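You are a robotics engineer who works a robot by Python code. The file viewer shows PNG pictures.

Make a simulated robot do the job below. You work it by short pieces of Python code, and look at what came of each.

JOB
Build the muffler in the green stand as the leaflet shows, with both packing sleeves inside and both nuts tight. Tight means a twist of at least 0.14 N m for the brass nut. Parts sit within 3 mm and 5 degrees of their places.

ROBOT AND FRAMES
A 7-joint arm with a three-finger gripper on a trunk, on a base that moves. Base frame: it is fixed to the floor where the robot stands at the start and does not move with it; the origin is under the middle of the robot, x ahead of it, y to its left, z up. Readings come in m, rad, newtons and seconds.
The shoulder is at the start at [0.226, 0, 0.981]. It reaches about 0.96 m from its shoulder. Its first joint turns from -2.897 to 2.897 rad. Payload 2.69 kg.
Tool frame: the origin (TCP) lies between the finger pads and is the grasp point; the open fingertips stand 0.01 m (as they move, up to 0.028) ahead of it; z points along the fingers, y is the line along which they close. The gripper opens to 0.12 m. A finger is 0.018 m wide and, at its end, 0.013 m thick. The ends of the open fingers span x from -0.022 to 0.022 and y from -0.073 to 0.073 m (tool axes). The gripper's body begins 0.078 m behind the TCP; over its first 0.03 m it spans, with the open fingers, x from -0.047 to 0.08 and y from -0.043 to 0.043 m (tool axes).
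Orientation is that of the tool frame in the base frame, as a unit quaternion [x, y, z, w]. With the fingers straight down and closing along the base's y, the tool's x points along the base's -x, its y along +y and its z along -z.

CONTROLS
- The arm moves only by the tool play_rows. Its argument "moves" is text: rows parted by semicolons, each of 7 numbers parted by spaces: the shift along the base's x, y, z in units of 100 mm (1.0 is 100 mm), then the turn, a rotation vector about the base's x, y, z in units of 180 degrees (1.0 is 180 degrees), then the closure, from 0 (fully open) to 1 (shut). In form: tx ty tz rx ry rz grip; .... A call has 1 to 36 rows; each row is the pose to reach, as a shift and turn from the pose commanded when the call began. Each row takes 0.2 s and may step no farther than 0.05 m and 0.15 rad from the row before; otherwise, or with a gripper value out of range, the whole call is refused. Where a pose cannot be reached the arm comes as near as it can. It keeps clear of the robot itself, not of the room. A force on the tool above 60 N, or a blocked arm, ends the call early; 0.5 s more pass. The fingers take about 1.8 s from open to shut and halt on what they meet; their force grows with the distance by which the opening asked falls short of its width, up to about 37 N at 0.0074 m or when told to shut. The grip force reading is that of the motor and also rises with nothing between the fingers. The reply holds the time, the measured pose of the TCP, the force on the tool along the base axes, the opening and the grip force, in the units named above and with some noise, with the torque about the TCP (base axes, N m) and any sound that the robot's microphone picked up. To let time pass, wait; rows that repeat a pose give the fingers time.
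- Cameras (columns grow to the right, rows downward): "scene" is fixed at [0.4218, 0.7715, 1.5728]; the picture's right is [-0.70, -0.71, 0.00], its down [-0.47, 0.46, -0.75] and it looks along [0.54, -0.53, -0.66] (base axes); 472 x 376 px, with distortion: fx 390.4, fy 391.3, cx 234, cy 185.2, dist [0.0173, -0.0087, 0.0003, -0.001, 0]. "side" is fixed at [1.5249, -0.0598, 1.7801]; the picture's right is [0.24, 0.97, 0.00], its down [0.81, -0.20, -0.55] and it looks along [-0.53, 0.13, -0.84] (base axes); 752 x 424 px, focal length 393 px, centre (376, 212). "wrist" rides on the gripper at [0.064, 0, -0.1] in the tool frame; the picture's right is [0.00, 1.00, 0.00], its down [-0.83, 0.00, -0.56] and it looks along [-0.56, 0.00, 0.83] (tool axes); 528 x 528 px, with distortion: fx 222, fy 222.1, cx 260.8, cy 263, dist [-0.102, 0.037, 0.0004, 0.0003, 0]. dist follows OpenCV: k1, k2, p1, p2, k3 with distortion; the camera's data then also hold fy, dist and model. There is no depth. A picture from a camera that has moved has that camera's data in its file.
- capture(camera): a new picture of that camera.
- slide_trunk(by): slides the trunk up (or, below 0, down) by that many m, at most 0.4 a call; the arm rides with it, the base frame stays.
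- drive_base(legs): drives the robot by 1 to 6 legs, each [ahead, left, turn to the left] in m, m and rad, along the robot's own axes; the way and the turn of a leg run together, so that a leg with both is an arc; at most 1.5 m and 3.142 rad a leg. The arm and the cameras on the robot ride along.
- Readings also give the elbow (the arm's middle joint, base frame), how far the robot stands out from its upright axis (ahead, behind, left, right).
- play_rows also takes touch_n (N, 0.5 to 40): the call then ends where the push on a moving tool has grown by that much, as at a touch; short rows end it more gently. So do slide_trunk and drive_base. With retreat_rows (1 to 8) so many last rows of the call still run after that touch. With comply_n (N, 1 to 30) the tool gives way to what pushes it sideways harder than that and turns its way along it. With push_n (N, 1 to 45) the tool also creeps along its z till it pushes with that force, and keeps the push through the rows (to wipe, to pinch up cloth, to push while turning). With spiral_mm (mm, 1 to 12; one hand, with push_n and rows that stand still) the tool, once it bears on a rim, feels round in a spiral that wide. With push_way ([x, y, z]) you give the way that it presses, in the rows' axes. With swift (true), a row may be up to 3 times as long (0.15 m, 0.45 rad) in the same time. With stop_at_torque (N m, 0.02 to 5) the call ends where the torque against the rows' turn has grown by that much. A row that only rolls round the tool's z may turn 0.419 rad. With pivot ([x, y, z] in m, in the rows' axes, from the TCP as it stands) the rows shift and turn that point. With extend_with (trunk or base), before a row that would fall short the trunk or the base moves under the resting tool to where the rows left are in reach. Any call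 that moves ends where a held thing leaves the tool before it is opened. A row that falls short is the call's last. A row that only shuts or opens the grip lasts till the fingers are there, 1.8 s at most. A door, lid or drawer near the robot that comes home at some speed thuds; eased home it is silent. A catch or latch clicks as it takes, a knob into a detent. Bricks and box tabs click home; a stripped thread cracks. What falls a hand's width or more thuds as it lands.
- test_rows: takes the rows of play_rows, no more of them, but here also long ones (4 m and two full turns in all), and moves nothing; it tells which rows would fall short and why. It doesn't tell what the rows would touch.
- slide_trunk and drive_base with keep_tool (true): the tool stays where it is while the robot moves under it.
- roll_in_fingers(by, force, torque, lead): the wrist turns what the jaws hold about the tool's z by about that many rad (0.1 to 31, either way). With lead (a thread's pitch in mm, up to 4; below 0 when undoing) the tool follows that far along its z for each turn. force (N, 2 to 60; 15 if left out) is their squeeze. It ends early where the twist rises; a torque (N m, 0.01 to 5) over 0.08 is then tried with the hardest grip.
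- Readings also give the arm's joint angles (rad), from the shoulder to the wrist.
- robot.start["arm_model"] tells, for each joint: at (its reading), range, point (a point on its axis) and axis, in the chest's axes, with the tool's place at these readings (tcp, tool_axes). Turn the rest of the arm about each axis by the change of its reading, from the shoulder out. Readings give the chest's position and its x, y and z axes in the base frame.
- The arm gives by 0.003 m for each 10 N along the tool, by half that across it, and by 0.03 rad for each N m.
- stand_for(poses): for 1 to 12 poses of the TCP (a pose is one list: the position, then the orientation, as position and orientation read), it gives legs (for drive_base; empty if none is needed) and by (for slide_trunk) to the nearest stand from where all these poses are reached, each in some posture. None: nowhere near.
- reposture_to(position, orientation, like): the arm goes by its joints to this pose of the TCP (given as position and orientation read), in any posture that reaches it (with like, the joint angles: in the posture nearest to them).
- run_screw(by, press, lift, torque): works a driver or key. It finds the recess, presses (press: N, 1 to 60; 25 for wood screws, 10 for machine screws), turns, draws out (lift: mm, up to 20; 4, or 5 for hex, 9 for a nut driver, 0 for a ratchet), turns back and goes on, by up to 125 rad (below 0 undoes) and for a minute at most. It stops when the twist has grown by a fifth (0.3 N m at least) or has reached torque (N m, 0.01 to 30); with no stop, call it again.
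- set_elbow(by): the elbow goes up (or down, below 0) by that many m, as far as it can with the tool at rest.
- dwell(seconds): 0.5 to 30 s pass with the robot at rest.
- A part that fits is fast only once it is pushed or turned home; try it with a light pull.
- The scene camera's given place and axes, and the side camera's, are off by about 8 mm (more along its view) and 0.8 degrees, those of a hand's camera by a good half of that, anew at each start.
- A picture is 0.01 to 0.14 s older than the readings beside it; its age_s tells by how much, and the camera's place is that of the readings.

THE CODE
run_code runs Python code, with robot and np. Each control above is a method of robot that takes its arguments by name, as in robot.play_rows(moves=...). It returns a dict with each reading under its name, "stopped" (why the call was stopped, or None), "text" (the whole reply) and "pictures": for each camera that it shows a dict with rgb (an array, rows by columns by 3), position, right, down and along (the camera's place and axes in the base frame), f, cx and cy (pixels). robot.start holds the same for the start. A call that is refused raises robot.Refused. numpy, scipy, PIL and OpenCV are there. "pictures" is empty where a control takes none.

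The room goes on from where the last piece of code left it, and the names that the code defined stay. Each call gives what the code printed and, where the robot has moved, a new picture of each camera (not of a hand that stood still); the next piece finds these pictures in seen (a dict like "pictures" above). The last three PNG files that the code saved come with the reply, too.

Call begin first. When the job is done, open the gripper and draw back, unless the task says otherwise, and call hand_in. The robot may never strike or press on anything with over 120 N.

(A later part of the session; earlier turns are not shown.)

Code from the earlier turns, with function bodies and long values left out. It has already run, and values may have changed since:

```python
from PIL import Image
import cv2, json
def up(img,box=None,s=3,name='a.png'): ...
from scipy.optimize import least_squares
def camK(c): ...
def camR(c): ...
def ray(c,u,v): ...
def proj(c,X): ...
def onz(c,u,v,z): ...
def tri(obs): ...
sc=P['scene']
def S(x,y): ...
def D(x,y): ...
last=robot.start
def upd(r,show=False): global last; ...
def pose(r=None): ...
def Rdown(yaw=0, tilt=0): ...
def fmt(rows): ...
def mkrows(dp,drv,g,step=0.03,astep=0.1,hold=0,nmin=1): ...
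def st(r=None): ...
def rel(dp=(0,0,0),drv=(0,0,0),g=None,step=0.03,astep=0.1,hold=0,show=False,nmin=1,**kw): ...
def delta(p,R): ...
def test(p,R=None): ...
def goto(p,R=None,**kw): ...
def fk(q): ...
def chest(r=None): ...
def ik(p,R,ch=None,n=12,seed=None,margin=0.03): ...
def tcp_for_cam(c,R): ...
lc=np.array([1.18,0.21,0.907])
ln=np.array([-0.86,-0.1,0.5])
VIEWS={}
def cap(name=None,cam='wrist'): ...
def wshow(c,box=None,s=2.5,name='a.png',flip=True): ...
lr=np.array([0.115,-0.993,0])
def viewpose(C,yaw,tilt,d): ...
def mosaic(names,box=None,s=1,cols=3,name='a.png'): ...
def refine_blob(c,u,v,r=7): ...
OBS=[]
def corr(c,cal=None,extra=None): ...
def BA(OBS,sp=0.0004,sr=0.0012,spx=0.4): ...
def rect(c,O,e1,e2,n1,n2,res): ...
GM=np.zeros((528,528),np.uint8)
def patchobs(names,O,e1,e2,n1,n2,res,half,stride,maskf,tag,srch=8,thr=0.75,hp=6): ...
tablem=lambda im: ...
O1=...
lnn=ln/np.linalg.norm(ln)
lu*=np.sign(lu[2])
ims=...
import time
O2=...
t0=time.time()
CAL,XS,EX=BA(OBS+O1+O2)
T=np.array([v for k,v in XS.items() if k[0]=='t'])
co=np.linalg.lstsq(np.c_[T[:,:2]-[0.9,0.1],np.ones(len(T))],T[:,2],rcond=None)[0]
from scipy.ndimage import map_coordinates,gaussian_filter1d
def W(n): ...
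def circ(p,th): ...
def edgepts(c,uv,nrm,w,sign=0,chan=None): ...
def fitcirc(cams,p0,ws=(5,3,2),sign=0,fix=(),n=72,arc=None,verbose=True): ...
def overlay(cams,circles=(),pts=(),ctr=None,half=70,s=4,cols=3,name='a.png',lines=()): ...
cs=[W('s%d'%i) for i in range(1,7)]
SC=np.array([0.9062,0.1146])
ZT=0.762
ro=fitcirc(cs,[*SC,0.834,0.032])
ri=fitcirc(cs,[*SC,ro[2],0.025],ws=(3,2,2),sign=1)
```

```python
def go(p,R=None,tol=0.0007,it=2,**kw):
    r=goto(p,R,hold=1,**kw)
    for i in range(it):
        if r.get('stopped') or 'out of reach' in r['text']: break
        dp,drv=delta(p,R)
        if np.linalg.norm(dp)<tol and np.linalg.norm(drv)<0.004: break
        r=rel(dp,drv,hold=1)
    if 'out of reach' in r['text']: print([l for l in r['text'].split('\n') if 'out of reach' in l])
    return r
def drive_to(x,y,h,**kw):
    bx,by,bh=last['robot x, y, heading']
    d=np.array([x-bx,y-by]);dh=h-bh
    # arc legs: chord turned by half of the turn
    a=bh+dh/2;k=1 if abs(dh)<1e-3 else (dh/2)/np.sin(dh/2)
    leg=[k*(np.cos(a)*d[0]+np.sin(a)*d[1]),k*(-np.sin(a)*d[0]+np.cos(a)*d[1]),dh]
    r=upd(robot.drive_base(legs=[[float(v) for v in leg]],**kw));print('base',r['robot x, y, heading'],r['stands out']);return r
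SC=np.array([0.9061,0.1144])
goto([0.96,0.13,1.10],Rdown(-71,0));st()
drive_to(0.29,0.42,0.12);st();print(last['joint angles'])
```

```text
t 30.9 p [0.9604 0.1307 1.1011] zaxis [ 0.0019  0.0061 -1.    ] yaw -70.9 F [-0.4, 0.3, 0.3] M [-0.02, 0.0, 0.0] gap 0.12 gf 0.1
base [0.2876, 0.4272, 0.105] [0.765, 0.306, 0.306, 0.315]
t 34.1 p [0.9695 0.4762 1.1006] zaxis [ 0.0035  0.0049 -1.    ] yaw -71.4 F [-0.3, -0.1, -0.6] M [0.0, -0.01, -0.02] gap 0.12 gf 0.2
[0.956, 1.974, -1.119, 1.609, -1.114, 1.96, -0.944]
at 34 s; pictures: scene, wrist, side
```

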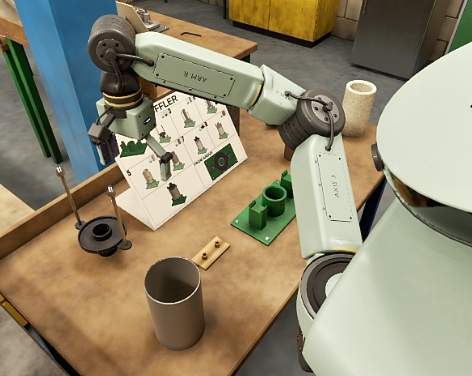

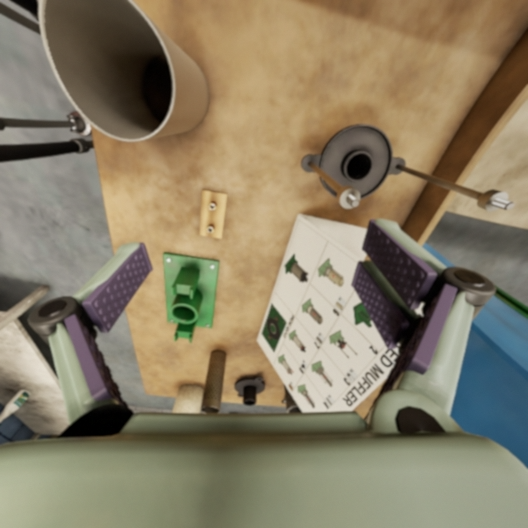

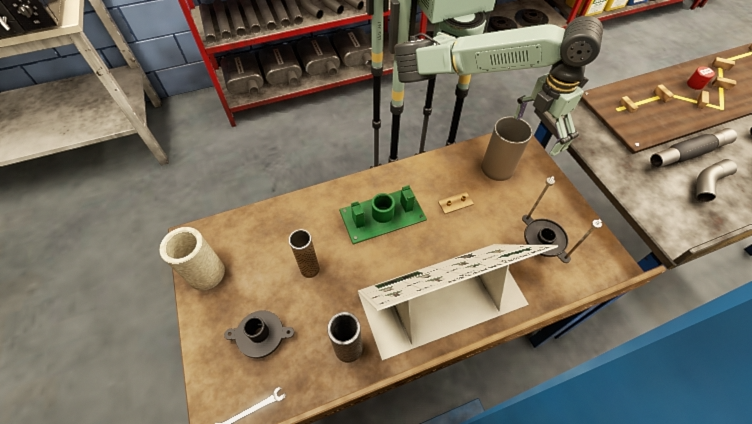

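```python
cap('b0')
for n,p,yaw in [('b1',[1.07,0.63,1.055],-71),('b2',[1.10,0.535,1.055],-71),('b3',[0.98,0.50,1.02],5),('b4',[0.90,0.53,1.01],-150),('b5',[0.82,0.60,1.01],-84)]:
    if n=='b3': goto([0.98,0.50,1.06],Rdown(-30))
    goto(p,Rdown(yaw),hold=2);st();cap(n)
    if 'out of reach' in last['text']: print(last['text'])
mosaic(['b0','b1','b2','b3','b4','b5'])
overlay([W('b0')],[ri],pts=[XS[k] for k in 'ABCD'],half=60,s=6,name='b.png')
```

```text
t 36.1 p [1.0705 0.6284 1.054 ] zaxis [-0.0033  0.0023 -1.    ] yaw -71.0 F [0.2, -1.0, -0.2] M [0.04, -0.02, 0.02] gap 0.12 gf 0.0
t 37.4 p [1.0988 0.5348 1.0579] zaxis [ 0.0033 -0.0023 -1.    ] yaw -71.0 F [0.1, -0.3, 0.5] M [0.0, 0.03, 0.01] gap 0.12 gf 0.0
t 41.2 p [0.9798 0.4988 1.0201] zaxis [ 0.0022 -0.0039 -1.    ] yaw 5.0 F [0.1, 0.2, -1.0] M [-0.01, 0.0, 0.02] gap 0.12 gf 0.1
t 47.3 p [0.8993 0.5298 1.0093] zaxis [ 0.0044 -0.0009 -1.    ] yaw -149.8 F [0.6, -0.2, 0.2] M [-0.01, -0.02, 0.03] gap 0.12 gf 0.0
t 50.2 p [0.822  0.6009 1.0112] zaxis [-0.0012 -0.0043 -1.    ] yaw -84.0 F [-1.2, 0.2, -0.4] M [-0.01, 0.0, -0.01] gap 0.12 gf 0.0
at 50 s; pictures: scene, wrist, side, a.png, b.png
```

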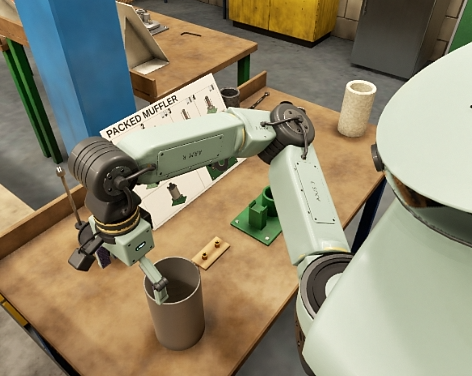

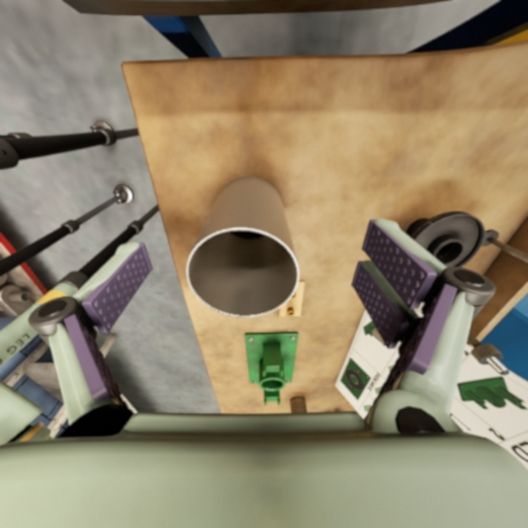

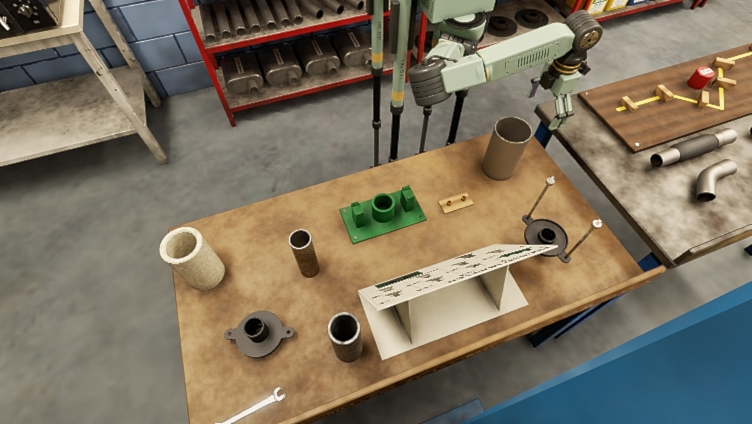

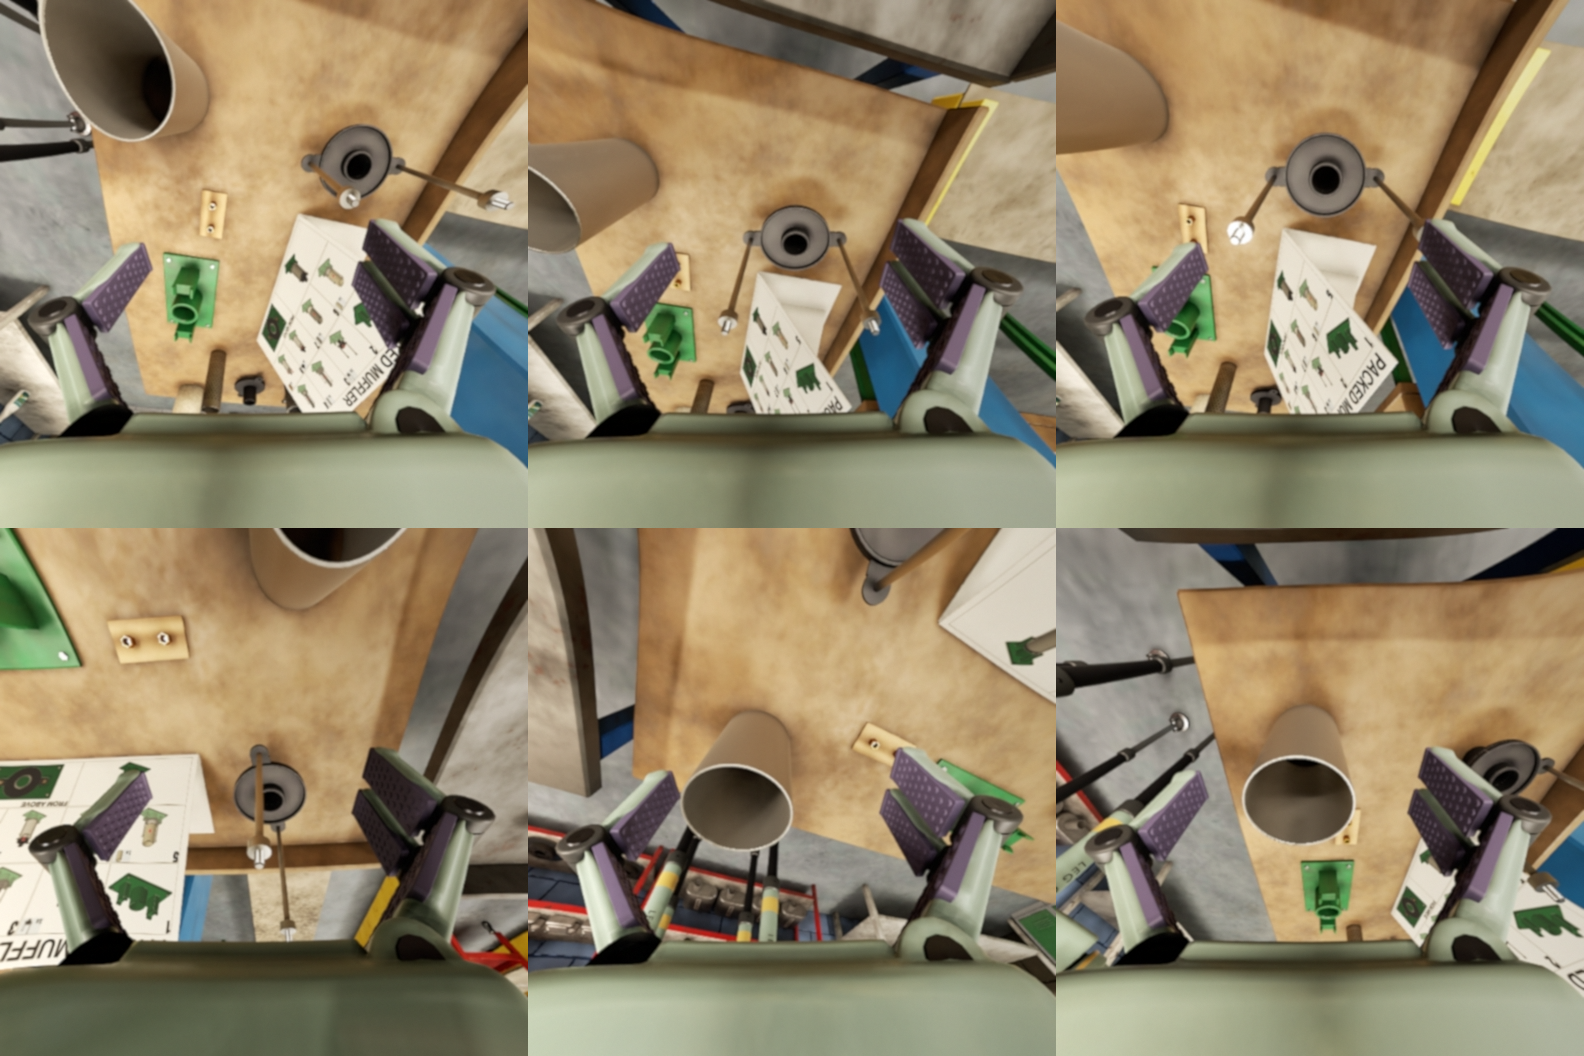

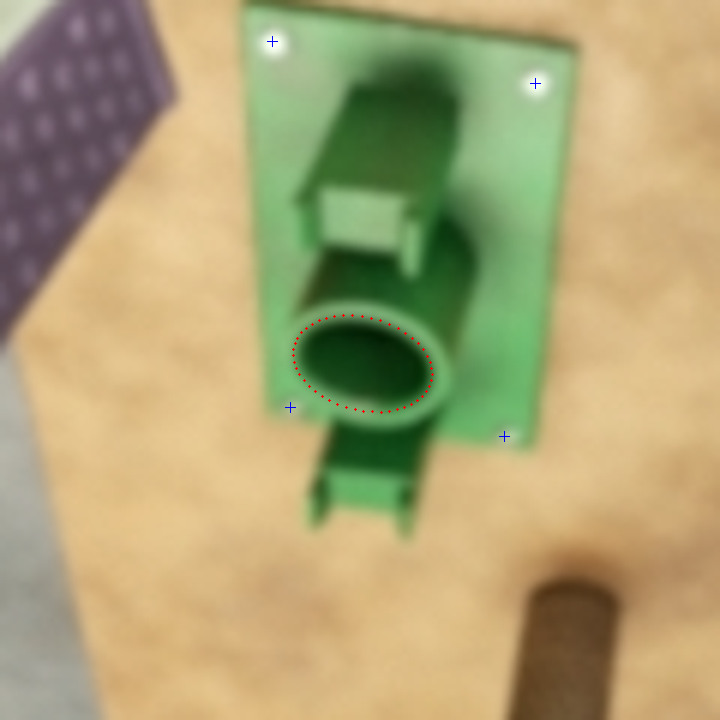

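```python
print(tri([(W('b4'),738-528,808-528),(W('b5'),1299-1056,800-528)]))
sh=fitcirc([W(n) for n in ['b0','b4','b5','b3']],[0.812,0.528,0.935,0.054],ws=(6,4,2,2),sign=-1)
shi=fitcirc([W(n) for n in ['b0','b4','b5','b3']],sh-[0,0,0,0.002],ws=(2,2),sign=1)
overlay([W(n) for n in ['b0','b4','b5']],[sh,[sh[0],sh[1],ZT,sh[3]]][:1]+[np.array([sh[0],sh[1],ZT,sh[3]])],half=110,s=2.3,name='b.png')
print(tri([(W('b0'),356,160),(W('b1'),795-528,237),(W('b2'),1326-1056,174),(W('b3'),270,796-528)]))
cb=[W(n) for n in ['b0','b1','b2','b3']]
lo=fitcirc(cb,[1.113,0.527,0.823,0.06],ws=(6,4,2,2),sign=1)
overlay(cb,[lo],half=60,s=6,cols=2)
```

```text
(array([0.814 , 0.5322, 0.9304]), [0.000897801696749183, 0.0008978016967491059])
circle [0.8146 0.5324 0.9411 0.0551] n 190 med px 0.26
circle [0.8144 0.5321 0.9396 0.0518] n 203 med px 0.31
(array([1.121 , 0.5348, 0.8229]), [0.0030224055105946865, 0.0011761622200618656, 0.0005251178965045601, 0.003852782206938873])
circle [1.1211 0.5304 0.8218 0.0595] n 257 med px 0.50
at 50 s; pictures: b.png, a.png
```

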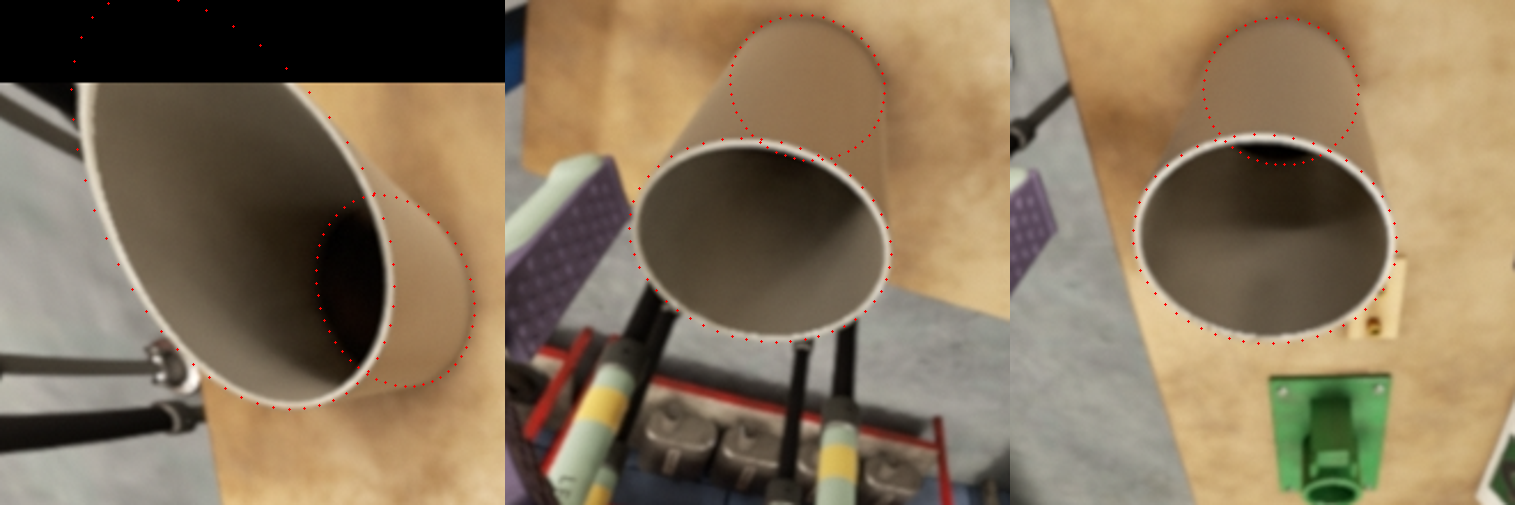

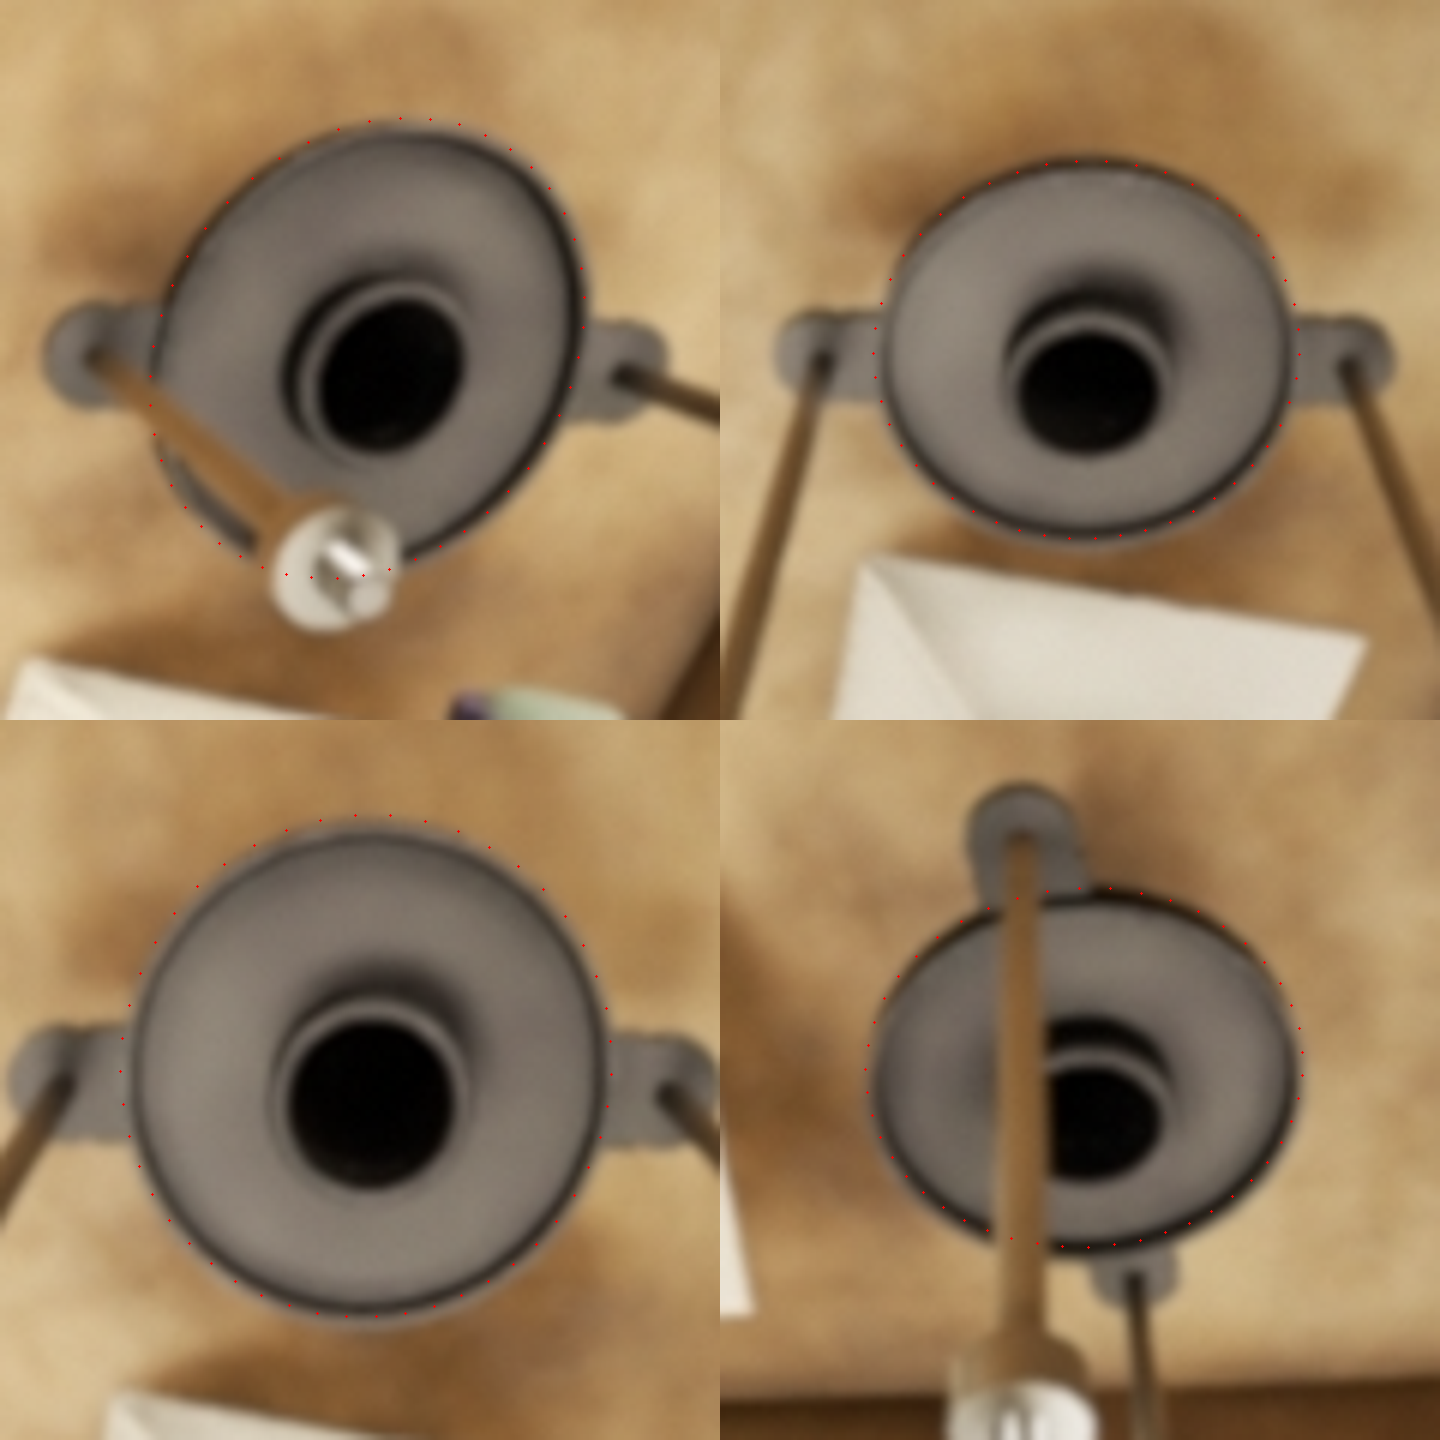

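```python
SHELL=np.array([0.8145,0.5323,0.940])
sp=fitcirc(cb[:3],[1.121,0.5305,0.838,0.019],ws=(4,2,2),sign=1)
def tilept(c,ctr,half,s,x,y):
    u,v=proj(c,np.array(ctr))[0];u0,v0=int(u)-half,int(v)-half
    return (c,u0+(x%(2*half*s))/s-0.5,v0+(y%(2*half*s))/s-0.5)
tp=lambda i,x,y:tilept(cb[i],lo[:3],60,6,x,y)
e1,er=tri([tp(0,97,356),tp(1,823,360),tp(2,64,1083),tp(3,1021,840)]);print(e1,er)
e2,er=tri([tp(0,622,373),tp(1,1349,364),tp(2,667,1093),tp(3,1135,1277)]);print(e2,er)
d=e2-e1;print(np.linalg.norm(d),np.degrees(np.arctan2(d[1],d[0])),(e1+e2)/2)
overlay(cb,[sp],half=30,s=10,cols=4,name='b.png')
overlay(cb,[np.array([e1[0],e1[1],z,0.011]) for z in (1.0,)],half=25,s=12,cols=4,name='a.png')
overlay(cb,[np.array([e2[0],e2[1],z,0.011]) for z in (1.0,)],half=25,s=12,cols=4,name='c.png')
```

```text
circle [1.1213 0.5301 0.8387 0.0193] n 216 med px 0.01
[1.0509 0.5074 0.8201] [0.00018260737490267392, 0.00023981004530668418, 0.0002695868457997817, 0.00029680844786084614]
[1.1915 0.5539 0.8206] [0.00043934859615428137, 0.0004947136397810331, 0.00039857940212405273, 0.0006740512914955662]
0.14805646340192238 18.307861839949496 [1.1212 0.5307 0.8203]
at 50 s; pictures: none, as the robot has not moved
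```

```python
overlay(cb,[sp],half=30,s=6,cols=4,name='sp.png')
overlay(cb,[np.array([e1[0],e1[1],z,0.011]) for z in (0.995,)],half=25,s=8,cols=4,name='r1.png')
overlay(cb,[np.array([e2[0],e2[1],z,0.011]) for z in (0.995,)],half=25,s=8,cols=4,name='r2.png')
```

```text
at 50 s; pictures: sp.png, r1.png, r2.png
```

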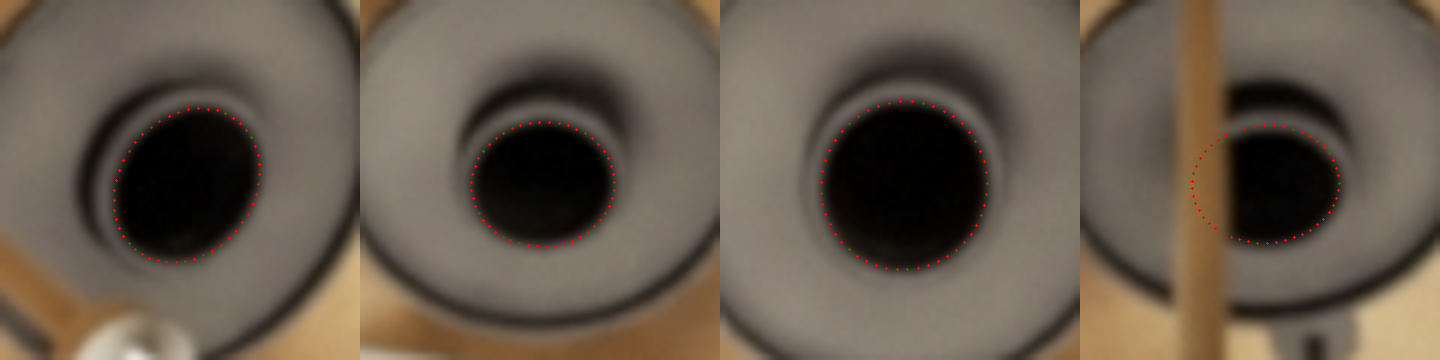

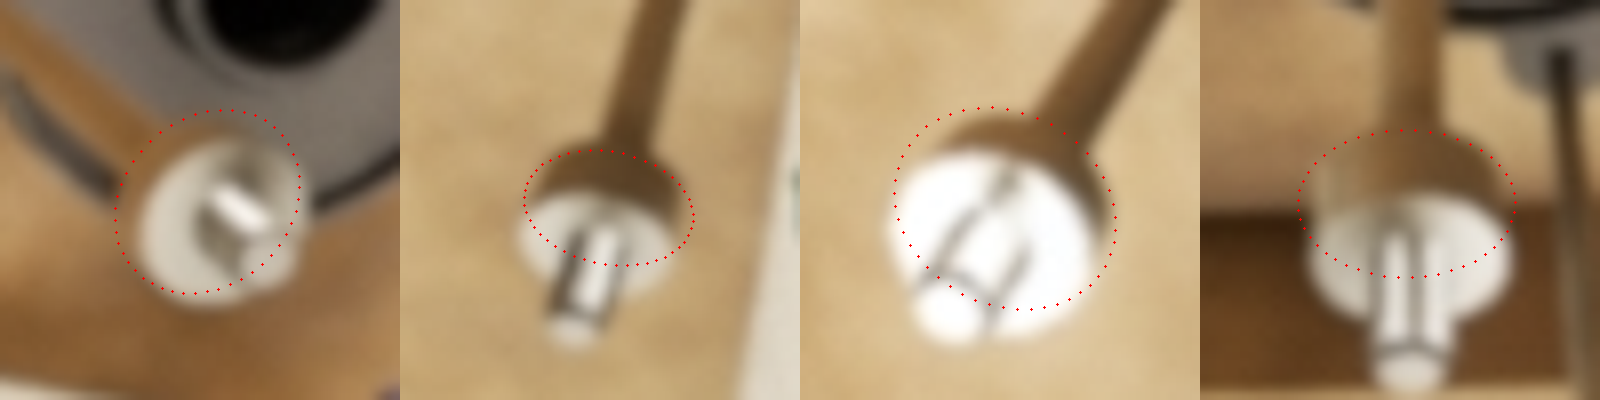

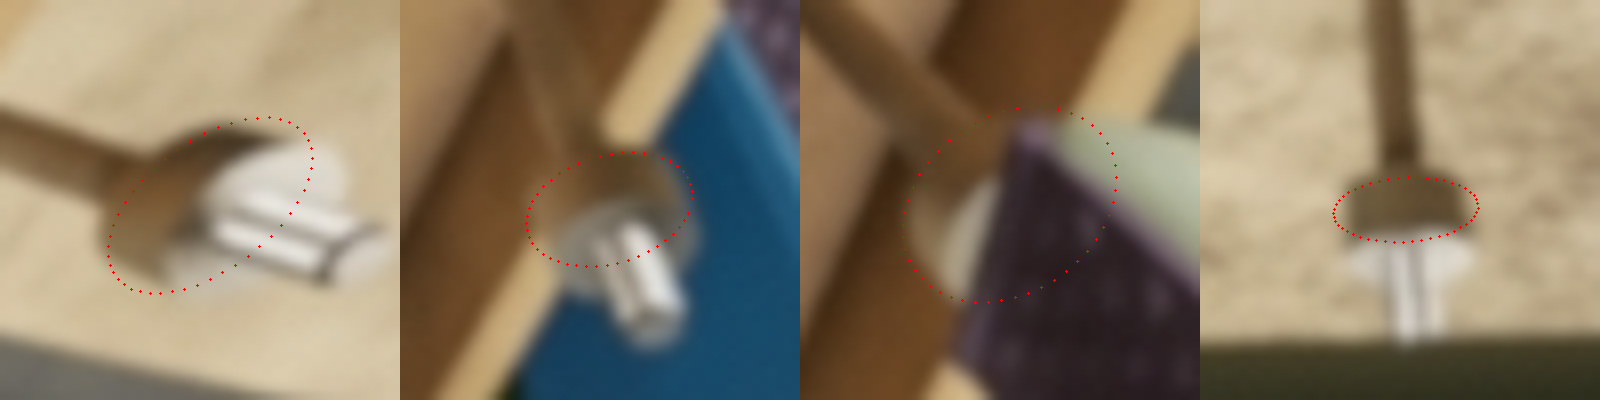

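```python
t1=lambda i,x,y:tilept(cb[i],[e1[0],e1[1],0.995],25,8,x,y)
t2=lambda i,x,y:tilept(cb[i],[e2[0],e2[1],0.995],25,8,x,y)
s1,er=tri([t1(0,266,258),t1(1,573,332),t1(2,951,316),t1(3,1410,374)]);print('stud1',s1,er)
s2,er=tri([t2(0,365,253),t2(1,656,322)]);print('stud2',s2,er)
print('collar',*tri([t1(0,222,224),t1(1,598,247),t1(2,988,243),t1(3,1409,259)]))
goto([0.93,0.64,0.99],Rdown(-71))
goto([0.95,0.66,0.815],Rdown(-71));st()
TIP={}
for g in (0,0.25,0.5,0.65,0.9):
    rel(g=g,hold=3)
    rel((0,0,-0.05),step=0.004,touch_n=3);r=upd(robot.dwell(seconds=0.5));st()
    TIP[g]=(r['finger_gap'],r['position'][2]-ZT,r['force'][2])
    rel((0,0,0.022))
print(TIP)
```

```text
stud1 [1.0509 0.5074 1.015 ] [0.0005800511570791392, 0.00035130438992564536, 0.0008299514947884427, 0.00045201174497370734]
stud2 [1.1914 0.5545 1.0137] [2.354517847176737e-05, 2.354517847187302e-05]
collar [1.0508 0.5073 1.0015] [0.00048022979713688735, 0.0001942393308339348, 0.00018119526705885467, 0.00042905715128440975]
t 53.2 p [0.9462 0.6587 0.8144] zaxis [-0.0016  0.0012 -1.    ] yaw -70.9 F [0.8, 0.9, 0.3] M [-0.03, 0.0, 0.01] gap 0.12 gf 0.0
STOPPED: stopped in row 13: the force on the tool changed by as much as was asked; the commanded pose now lies on the row's line, as far along as the tool got
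t 57.8 p [0.9477 0.659  0.7705] zaxis [ 0.  0. -1.] yaw -71.0 F [0.7, -0.2, 0.5] M [0.01, -0.04, -0.03] gap 0.12 gf 0.4
STOPPED: stopped in row 5: the force on the tool changed by as much as was asked; the commanded pose now lies on the row's line, as far along as the tool got
t 61.7 p [0.9484 0.6611 0.7815] zaxis [ 0.  0. -1.] yaw -71.4 F [-1.0, -1.2, 1.1] M [0.0, 0.01, 0.02] gap 0.0901 gf 0.5
STOPPED: stopped in row 6: the force on the tool changed by as much as was asked; the commanded pose now lies on the row's line, as far along as the tool got
t 66.0 p [0.9486 0.6611 0.7877] zaxis [ 0.  0. -1.] yaw -71.4 F [-0.1, 0.0, 0.9] M [0.06, 0.02, -0.01] gap 0.0598 gf 0.1
STOPPED: stopped in row 7: the force on the tool changed by as much as was asked; the commanded pose now lies on the row's line, as far along as the tool got
t 70.5 p [0.9485 0.661  0.7884] zaxis [ 0.0016 -0.0012 -1.    ] yaw -71.4 F [-0.4, -0.5, 1.7] M [0.01, 0.02, 0.01] gap 0.0421 gf 0.0
STOPPED: stopped in row 8: the force on the tool changed by as much as was asked; the commanded pose now lies on the row's line, as far along as the tool got
t 75.0 p [0.9486 0.6597 0.7872] zaxis [ 0.0012  0.0016 -1.    ] yaw -71.4 F [-0.3, 0.3, 0.6] M [-0.03, -0.01, 0.04] gap 0.0119 gf 0.0
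{0: (0.12, 0.008499999999999952, 0.5), 0.25: (0.0901, 0.019499999999999962, 1.1), 0.5: (0.0598, 0.025699999999999945, 0.9), 0.65: (0.0421, 0.02639999999999998, 1.7), 0.9: (0.0119, 0.0252, 0.6)}
at 76 s; pictures: scene, wrist, side
```

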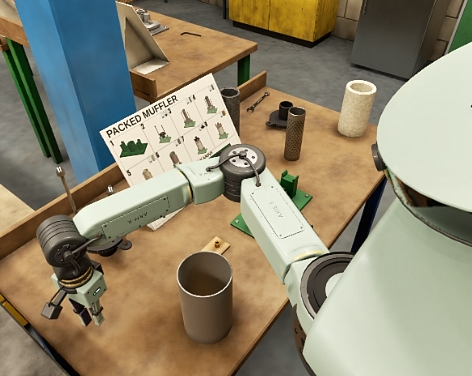

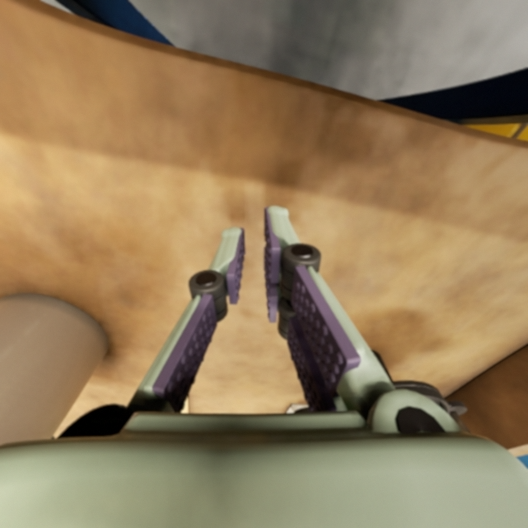

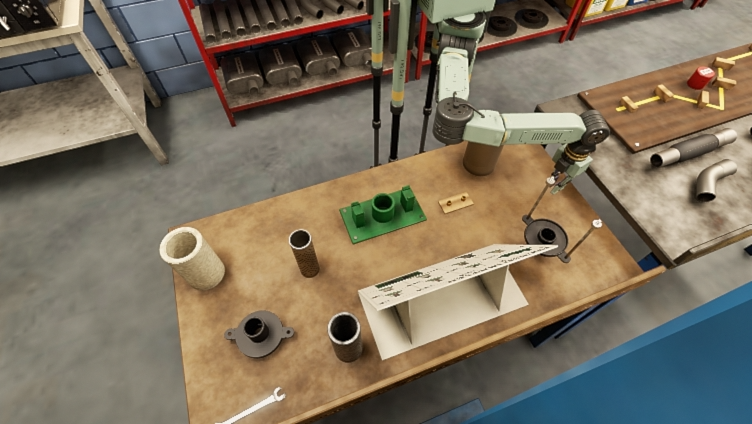

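```python
print(last['text'])
def armpts(q=None,ch=None):
    cp,cR=ch or chest();p,R,js=fk(np.array(q if q is not None else last['joint angles']))
    return [cp+cR@js[i] for i in (1,3,5)]+[cp+cR@p]
print(armpts())
up(seen['scene']['rgb'],(20,130,330,376),4.5,'a.png')
up(seen['side']['rgb'],(400,40,640,260),5,'b.png')
print(onz(sc,172,280,0.947),onz(sc,205,272,0.947),onz(sc,180,348,0.772),onz(sc,209,341,0.772))
```

```text
t: 75.6
position: [0.948, 0.6601, 0.8112]
orientation: [0.584, 0.812, 0.001, 0.0]
force: [-0.9, -0.3, 0.3]
moment: [0.0, 0.01, -0.01]
finger_gap: 0.0119
grip_force: 0.1
joint angles: [0.604, 1.648, -1.578, 1.881, -1.503, 1.536, -0.508]
elbow: [0.8465, 0.313, 1.0512]
joints allow a turn about the tool's z of: [3.665, -2.443]
trunk travel left (down, up): [-0.604, 0.009]
robot x, y, heading: [0.2876, 0.4274, 0.105]
stands out: [0.727, 0.306, 0.306, 0.306]
chest position: [0.4134, 0.441, 1.0259]
chest axes: [[0.9941, 0.1088, -0.0002], [-0.1088, 0.9941, -0.0001], [0.0002, 0.0001, 1.0]]
[array([0.5128, 0.4519, 1.0259]), array([0.8455, 0.3124, 1.0534]), array([0.9467, 0.6596, 1.0449]), array([0.9477, 0.6605, 0.8095])]
[0.8194 0.5451 0.947 ] [0.7891 0.4883 0.947 ] [0.7836 0.5743 0.772 ] [0.752  0.5207 0.772 ]
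at 76 s; pictures: a.png, b.png
```

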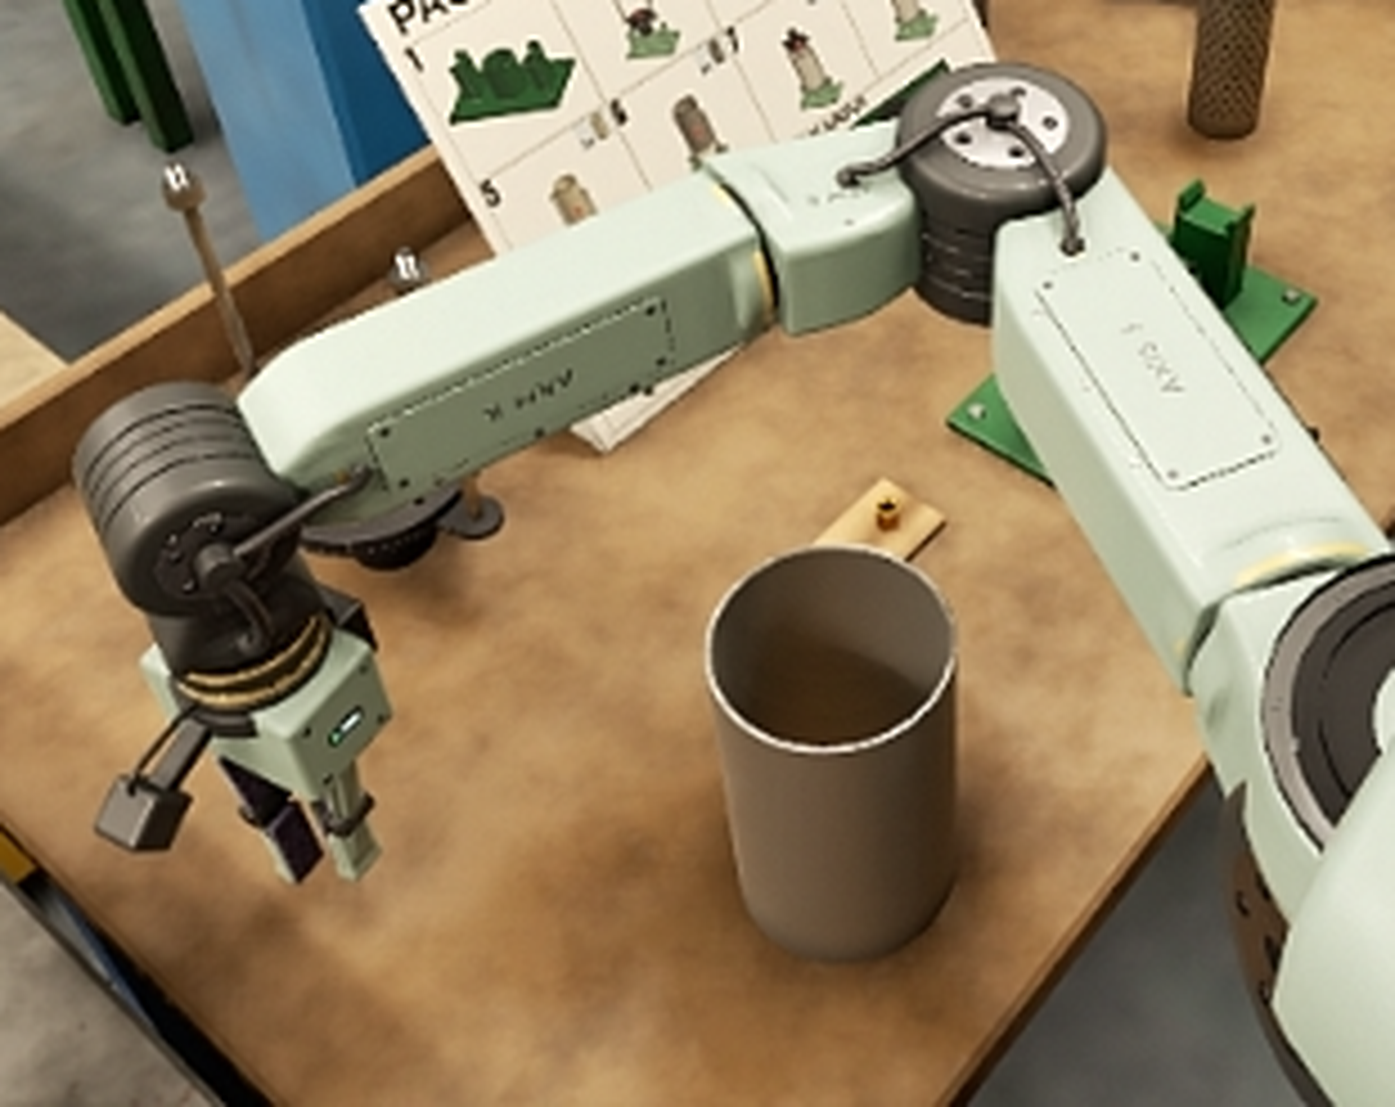

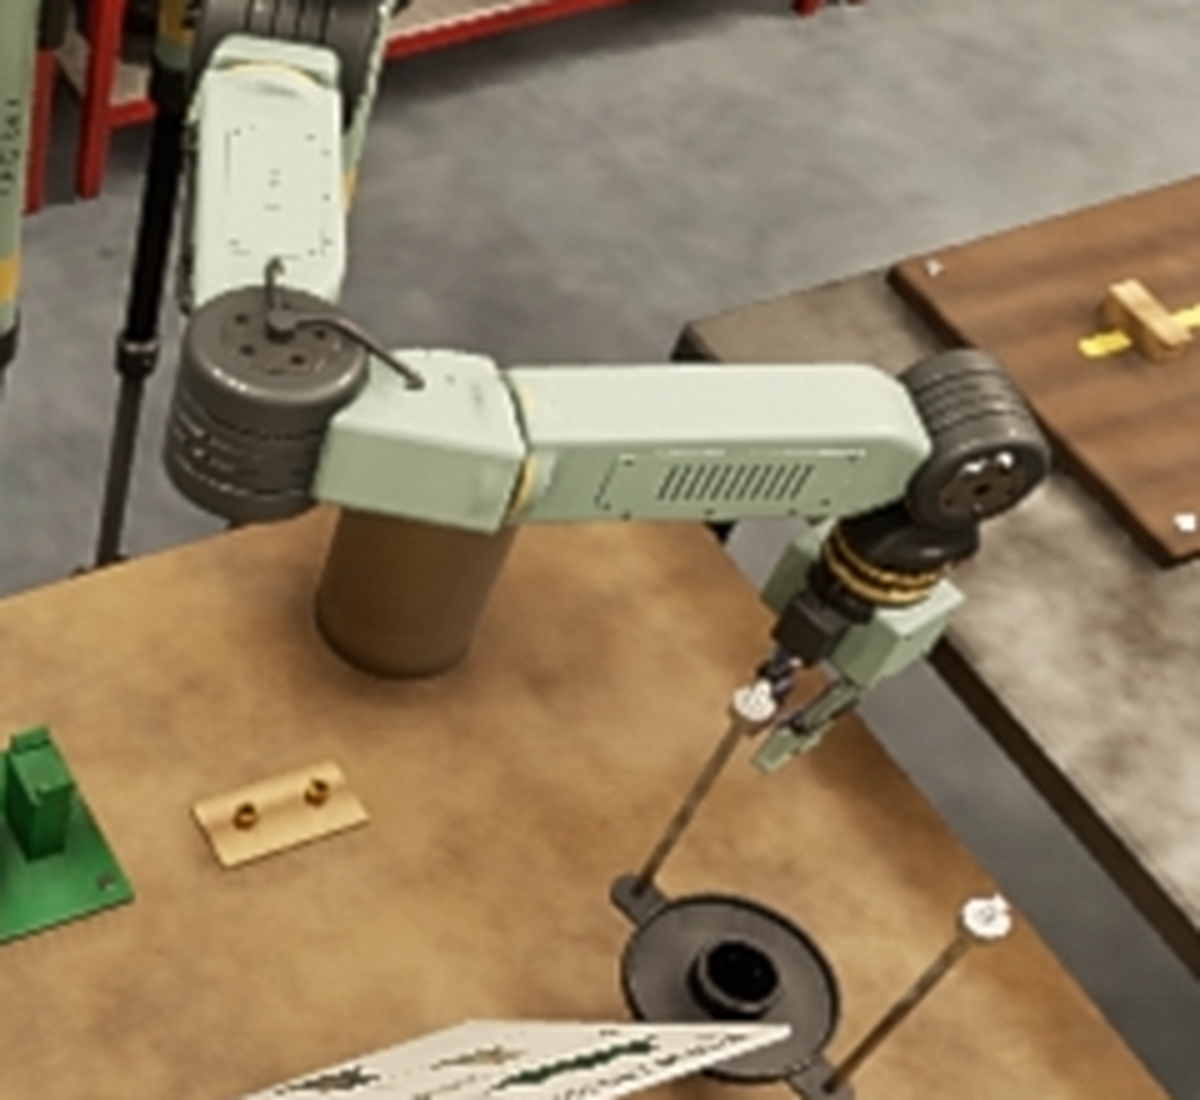

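```python
OB={'shell':(0.784,0.476,0.056,0.941),'rod1':(1.051,0.507,0.01,1.015),'rod2':(1.191,0.554,0.01,1.015),
'core':(1.037,-0.125,0.03,0.945),'dark':(1.275,-0.062,0.04,0.945),'white':(0.984,-0.405,0.055,0.945),'topcap':(1.19,-0.27,0.085,0.85),'stand':(0.906,0.114,0.09,0.856)}
LEAF=np.array([lc+a*lr+b*lu for a in np.linspace(-0.21,0.215,18) for b in np.linspace(-0.16,0.145,10)])
def clear(pts=None,skip=(),pr=True):
    s,e,w,t=pts or armpts()
    out={}
    for nm,a,b in (('upper',s,e),('fore',e,w)):
        L=np.linspace(a,b,30)
        for k,(x,y,r,z) in OB.items():
            if k in skip: continue
            out[nm+'-'+k]=np.hypot(np.maximum(np.hypot(L[:,0]-x,L[:,1]-y)-r,0),np.maximum(L[:,2]-z,0)).min()
        out[nm+'-leaf']=np.linalg.norm(L[:,None]-LEAF[None],axis=2).min()
    k=sorted(out,key=out.get)[:2]
    if pr: print('  elbow',e,'axis distance',[(i,round(out[i],3)) for i in k])
    return out[k[0]]
clear()
rel((0,0,0.10));clear()
upd(robot.set_elbow(by=0.15),True);clear()
goto([0.96,0.64,1.06],Rdown(-71.7),g=0.5);st();clear()
```

```text
elbow [0.8455 0.3124 1.0534] axis distance [('fore-shell', np.float64(0.119)), ('upper-shell', np.float64(0.125))]
  elbow [0.8394 0.3171 1.1034] axis distance [('upper-shell', np.float64(0.15)), ('fore-rod1', np.float64(0.177))]
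t: 78.0
position: [0.9488, 0.6612, 0.9104]
orientation: [0.583, 0.812, 0.0, 0.001]
force: [0.5, -0.4, 0.0]
moment: [0.02, 0.01, 0.02]
finger_gap: 0.0119
grip_force: 0.1
joint angles: [0.597, 2.15, -1.721, 1.824, -1.031, 1.307, -0.675]
elbow: [0.7998, 0.3363, 1.2192]
out of reach, approached as far as the arm can: row 1
trunk travel left (down, up): [-0.604, 0.009]
robot x, y, heading: [0.2876, 0.4275, 0.105]
stands out: [0.73, 0.306, 0.306, 0.306]
chest position: [0.4131, 0.441, 1.0264]
chest axes: [[0.9941, 0.1088, 0.0003], [-0.1088, 0.9941, -0.0001], [-0.0003, 0.0001, 1.0]]
  elbow [0.7975 0.3401 1.2192] axis distance [('upper-shell', np.float64(0.199)), ('fore-rod1', np.float64(0.208))]
t 79.6 p [0.9595 0.638  1.06  ] zaxis [ 0.0035  0.0049 -1.    ] yaw -71.4 F [0.1, 0.3, 0.0] M [-0.02, 0.04, 0.02] gap 0.0599 gf 0.1
  elbow [0.8037 0.3215 1.2036] axis distance [('upper-shell', np.float64(0.196)), ('fore-shell', np.float64(0.281))]
at 80 s; pictures: scene, wrist, side
```

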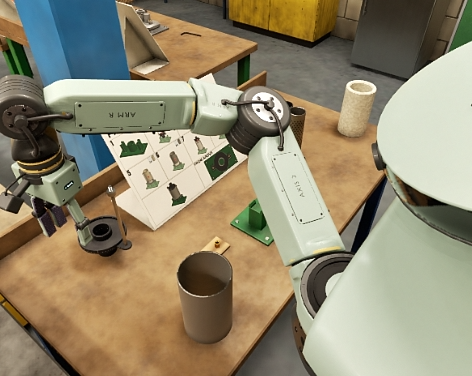

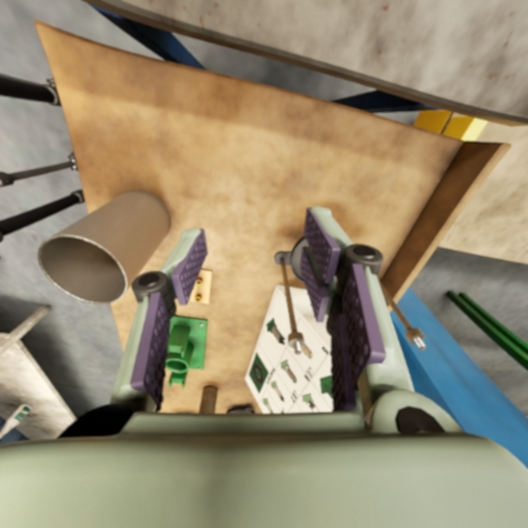

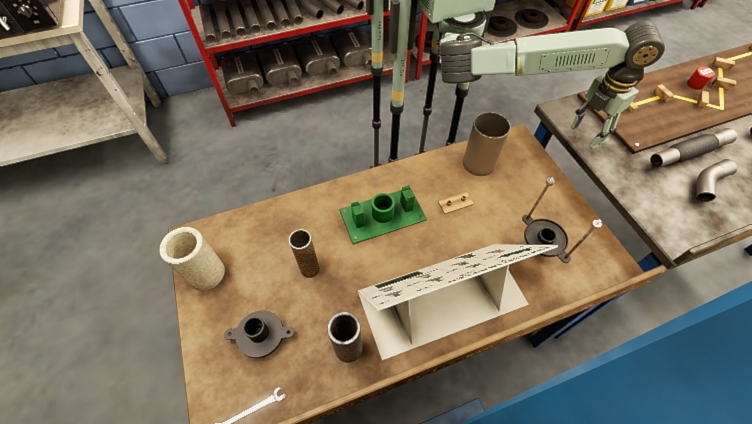

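```python
LC=np.array([1.1213,0.5303]);LY=18.35-90
Rg=Rdown(LY)
go([*LC,1.065],Rg);st();clear()
c=cap('h0')
GM5=np.zeros((528,528),np.uint8);GM5[405:]=255
c['gm']=GM5
overlay([W('h0')],[sp,lo],pts=[s1,s2,e1,e2],half=150,s=4,name='a.png')
```

```text
t 82.4 p [1.1205 0.5302 1.0651] zaxis [ 0.0075  0.0069 -0.9999] yaw -71.8 F [0.3, -0.1, 0.9] M [0.0, 0.02, 0.0] gap 0.0599 gf 0.1
  elbow [0.8281 0.351  1.1789] axis distance [('upper-shell', np.float64(0.18)), ('fore-rod1', np.float64(0.243))]
at 82 s; pictures: scene, wrist, side, a.png
```

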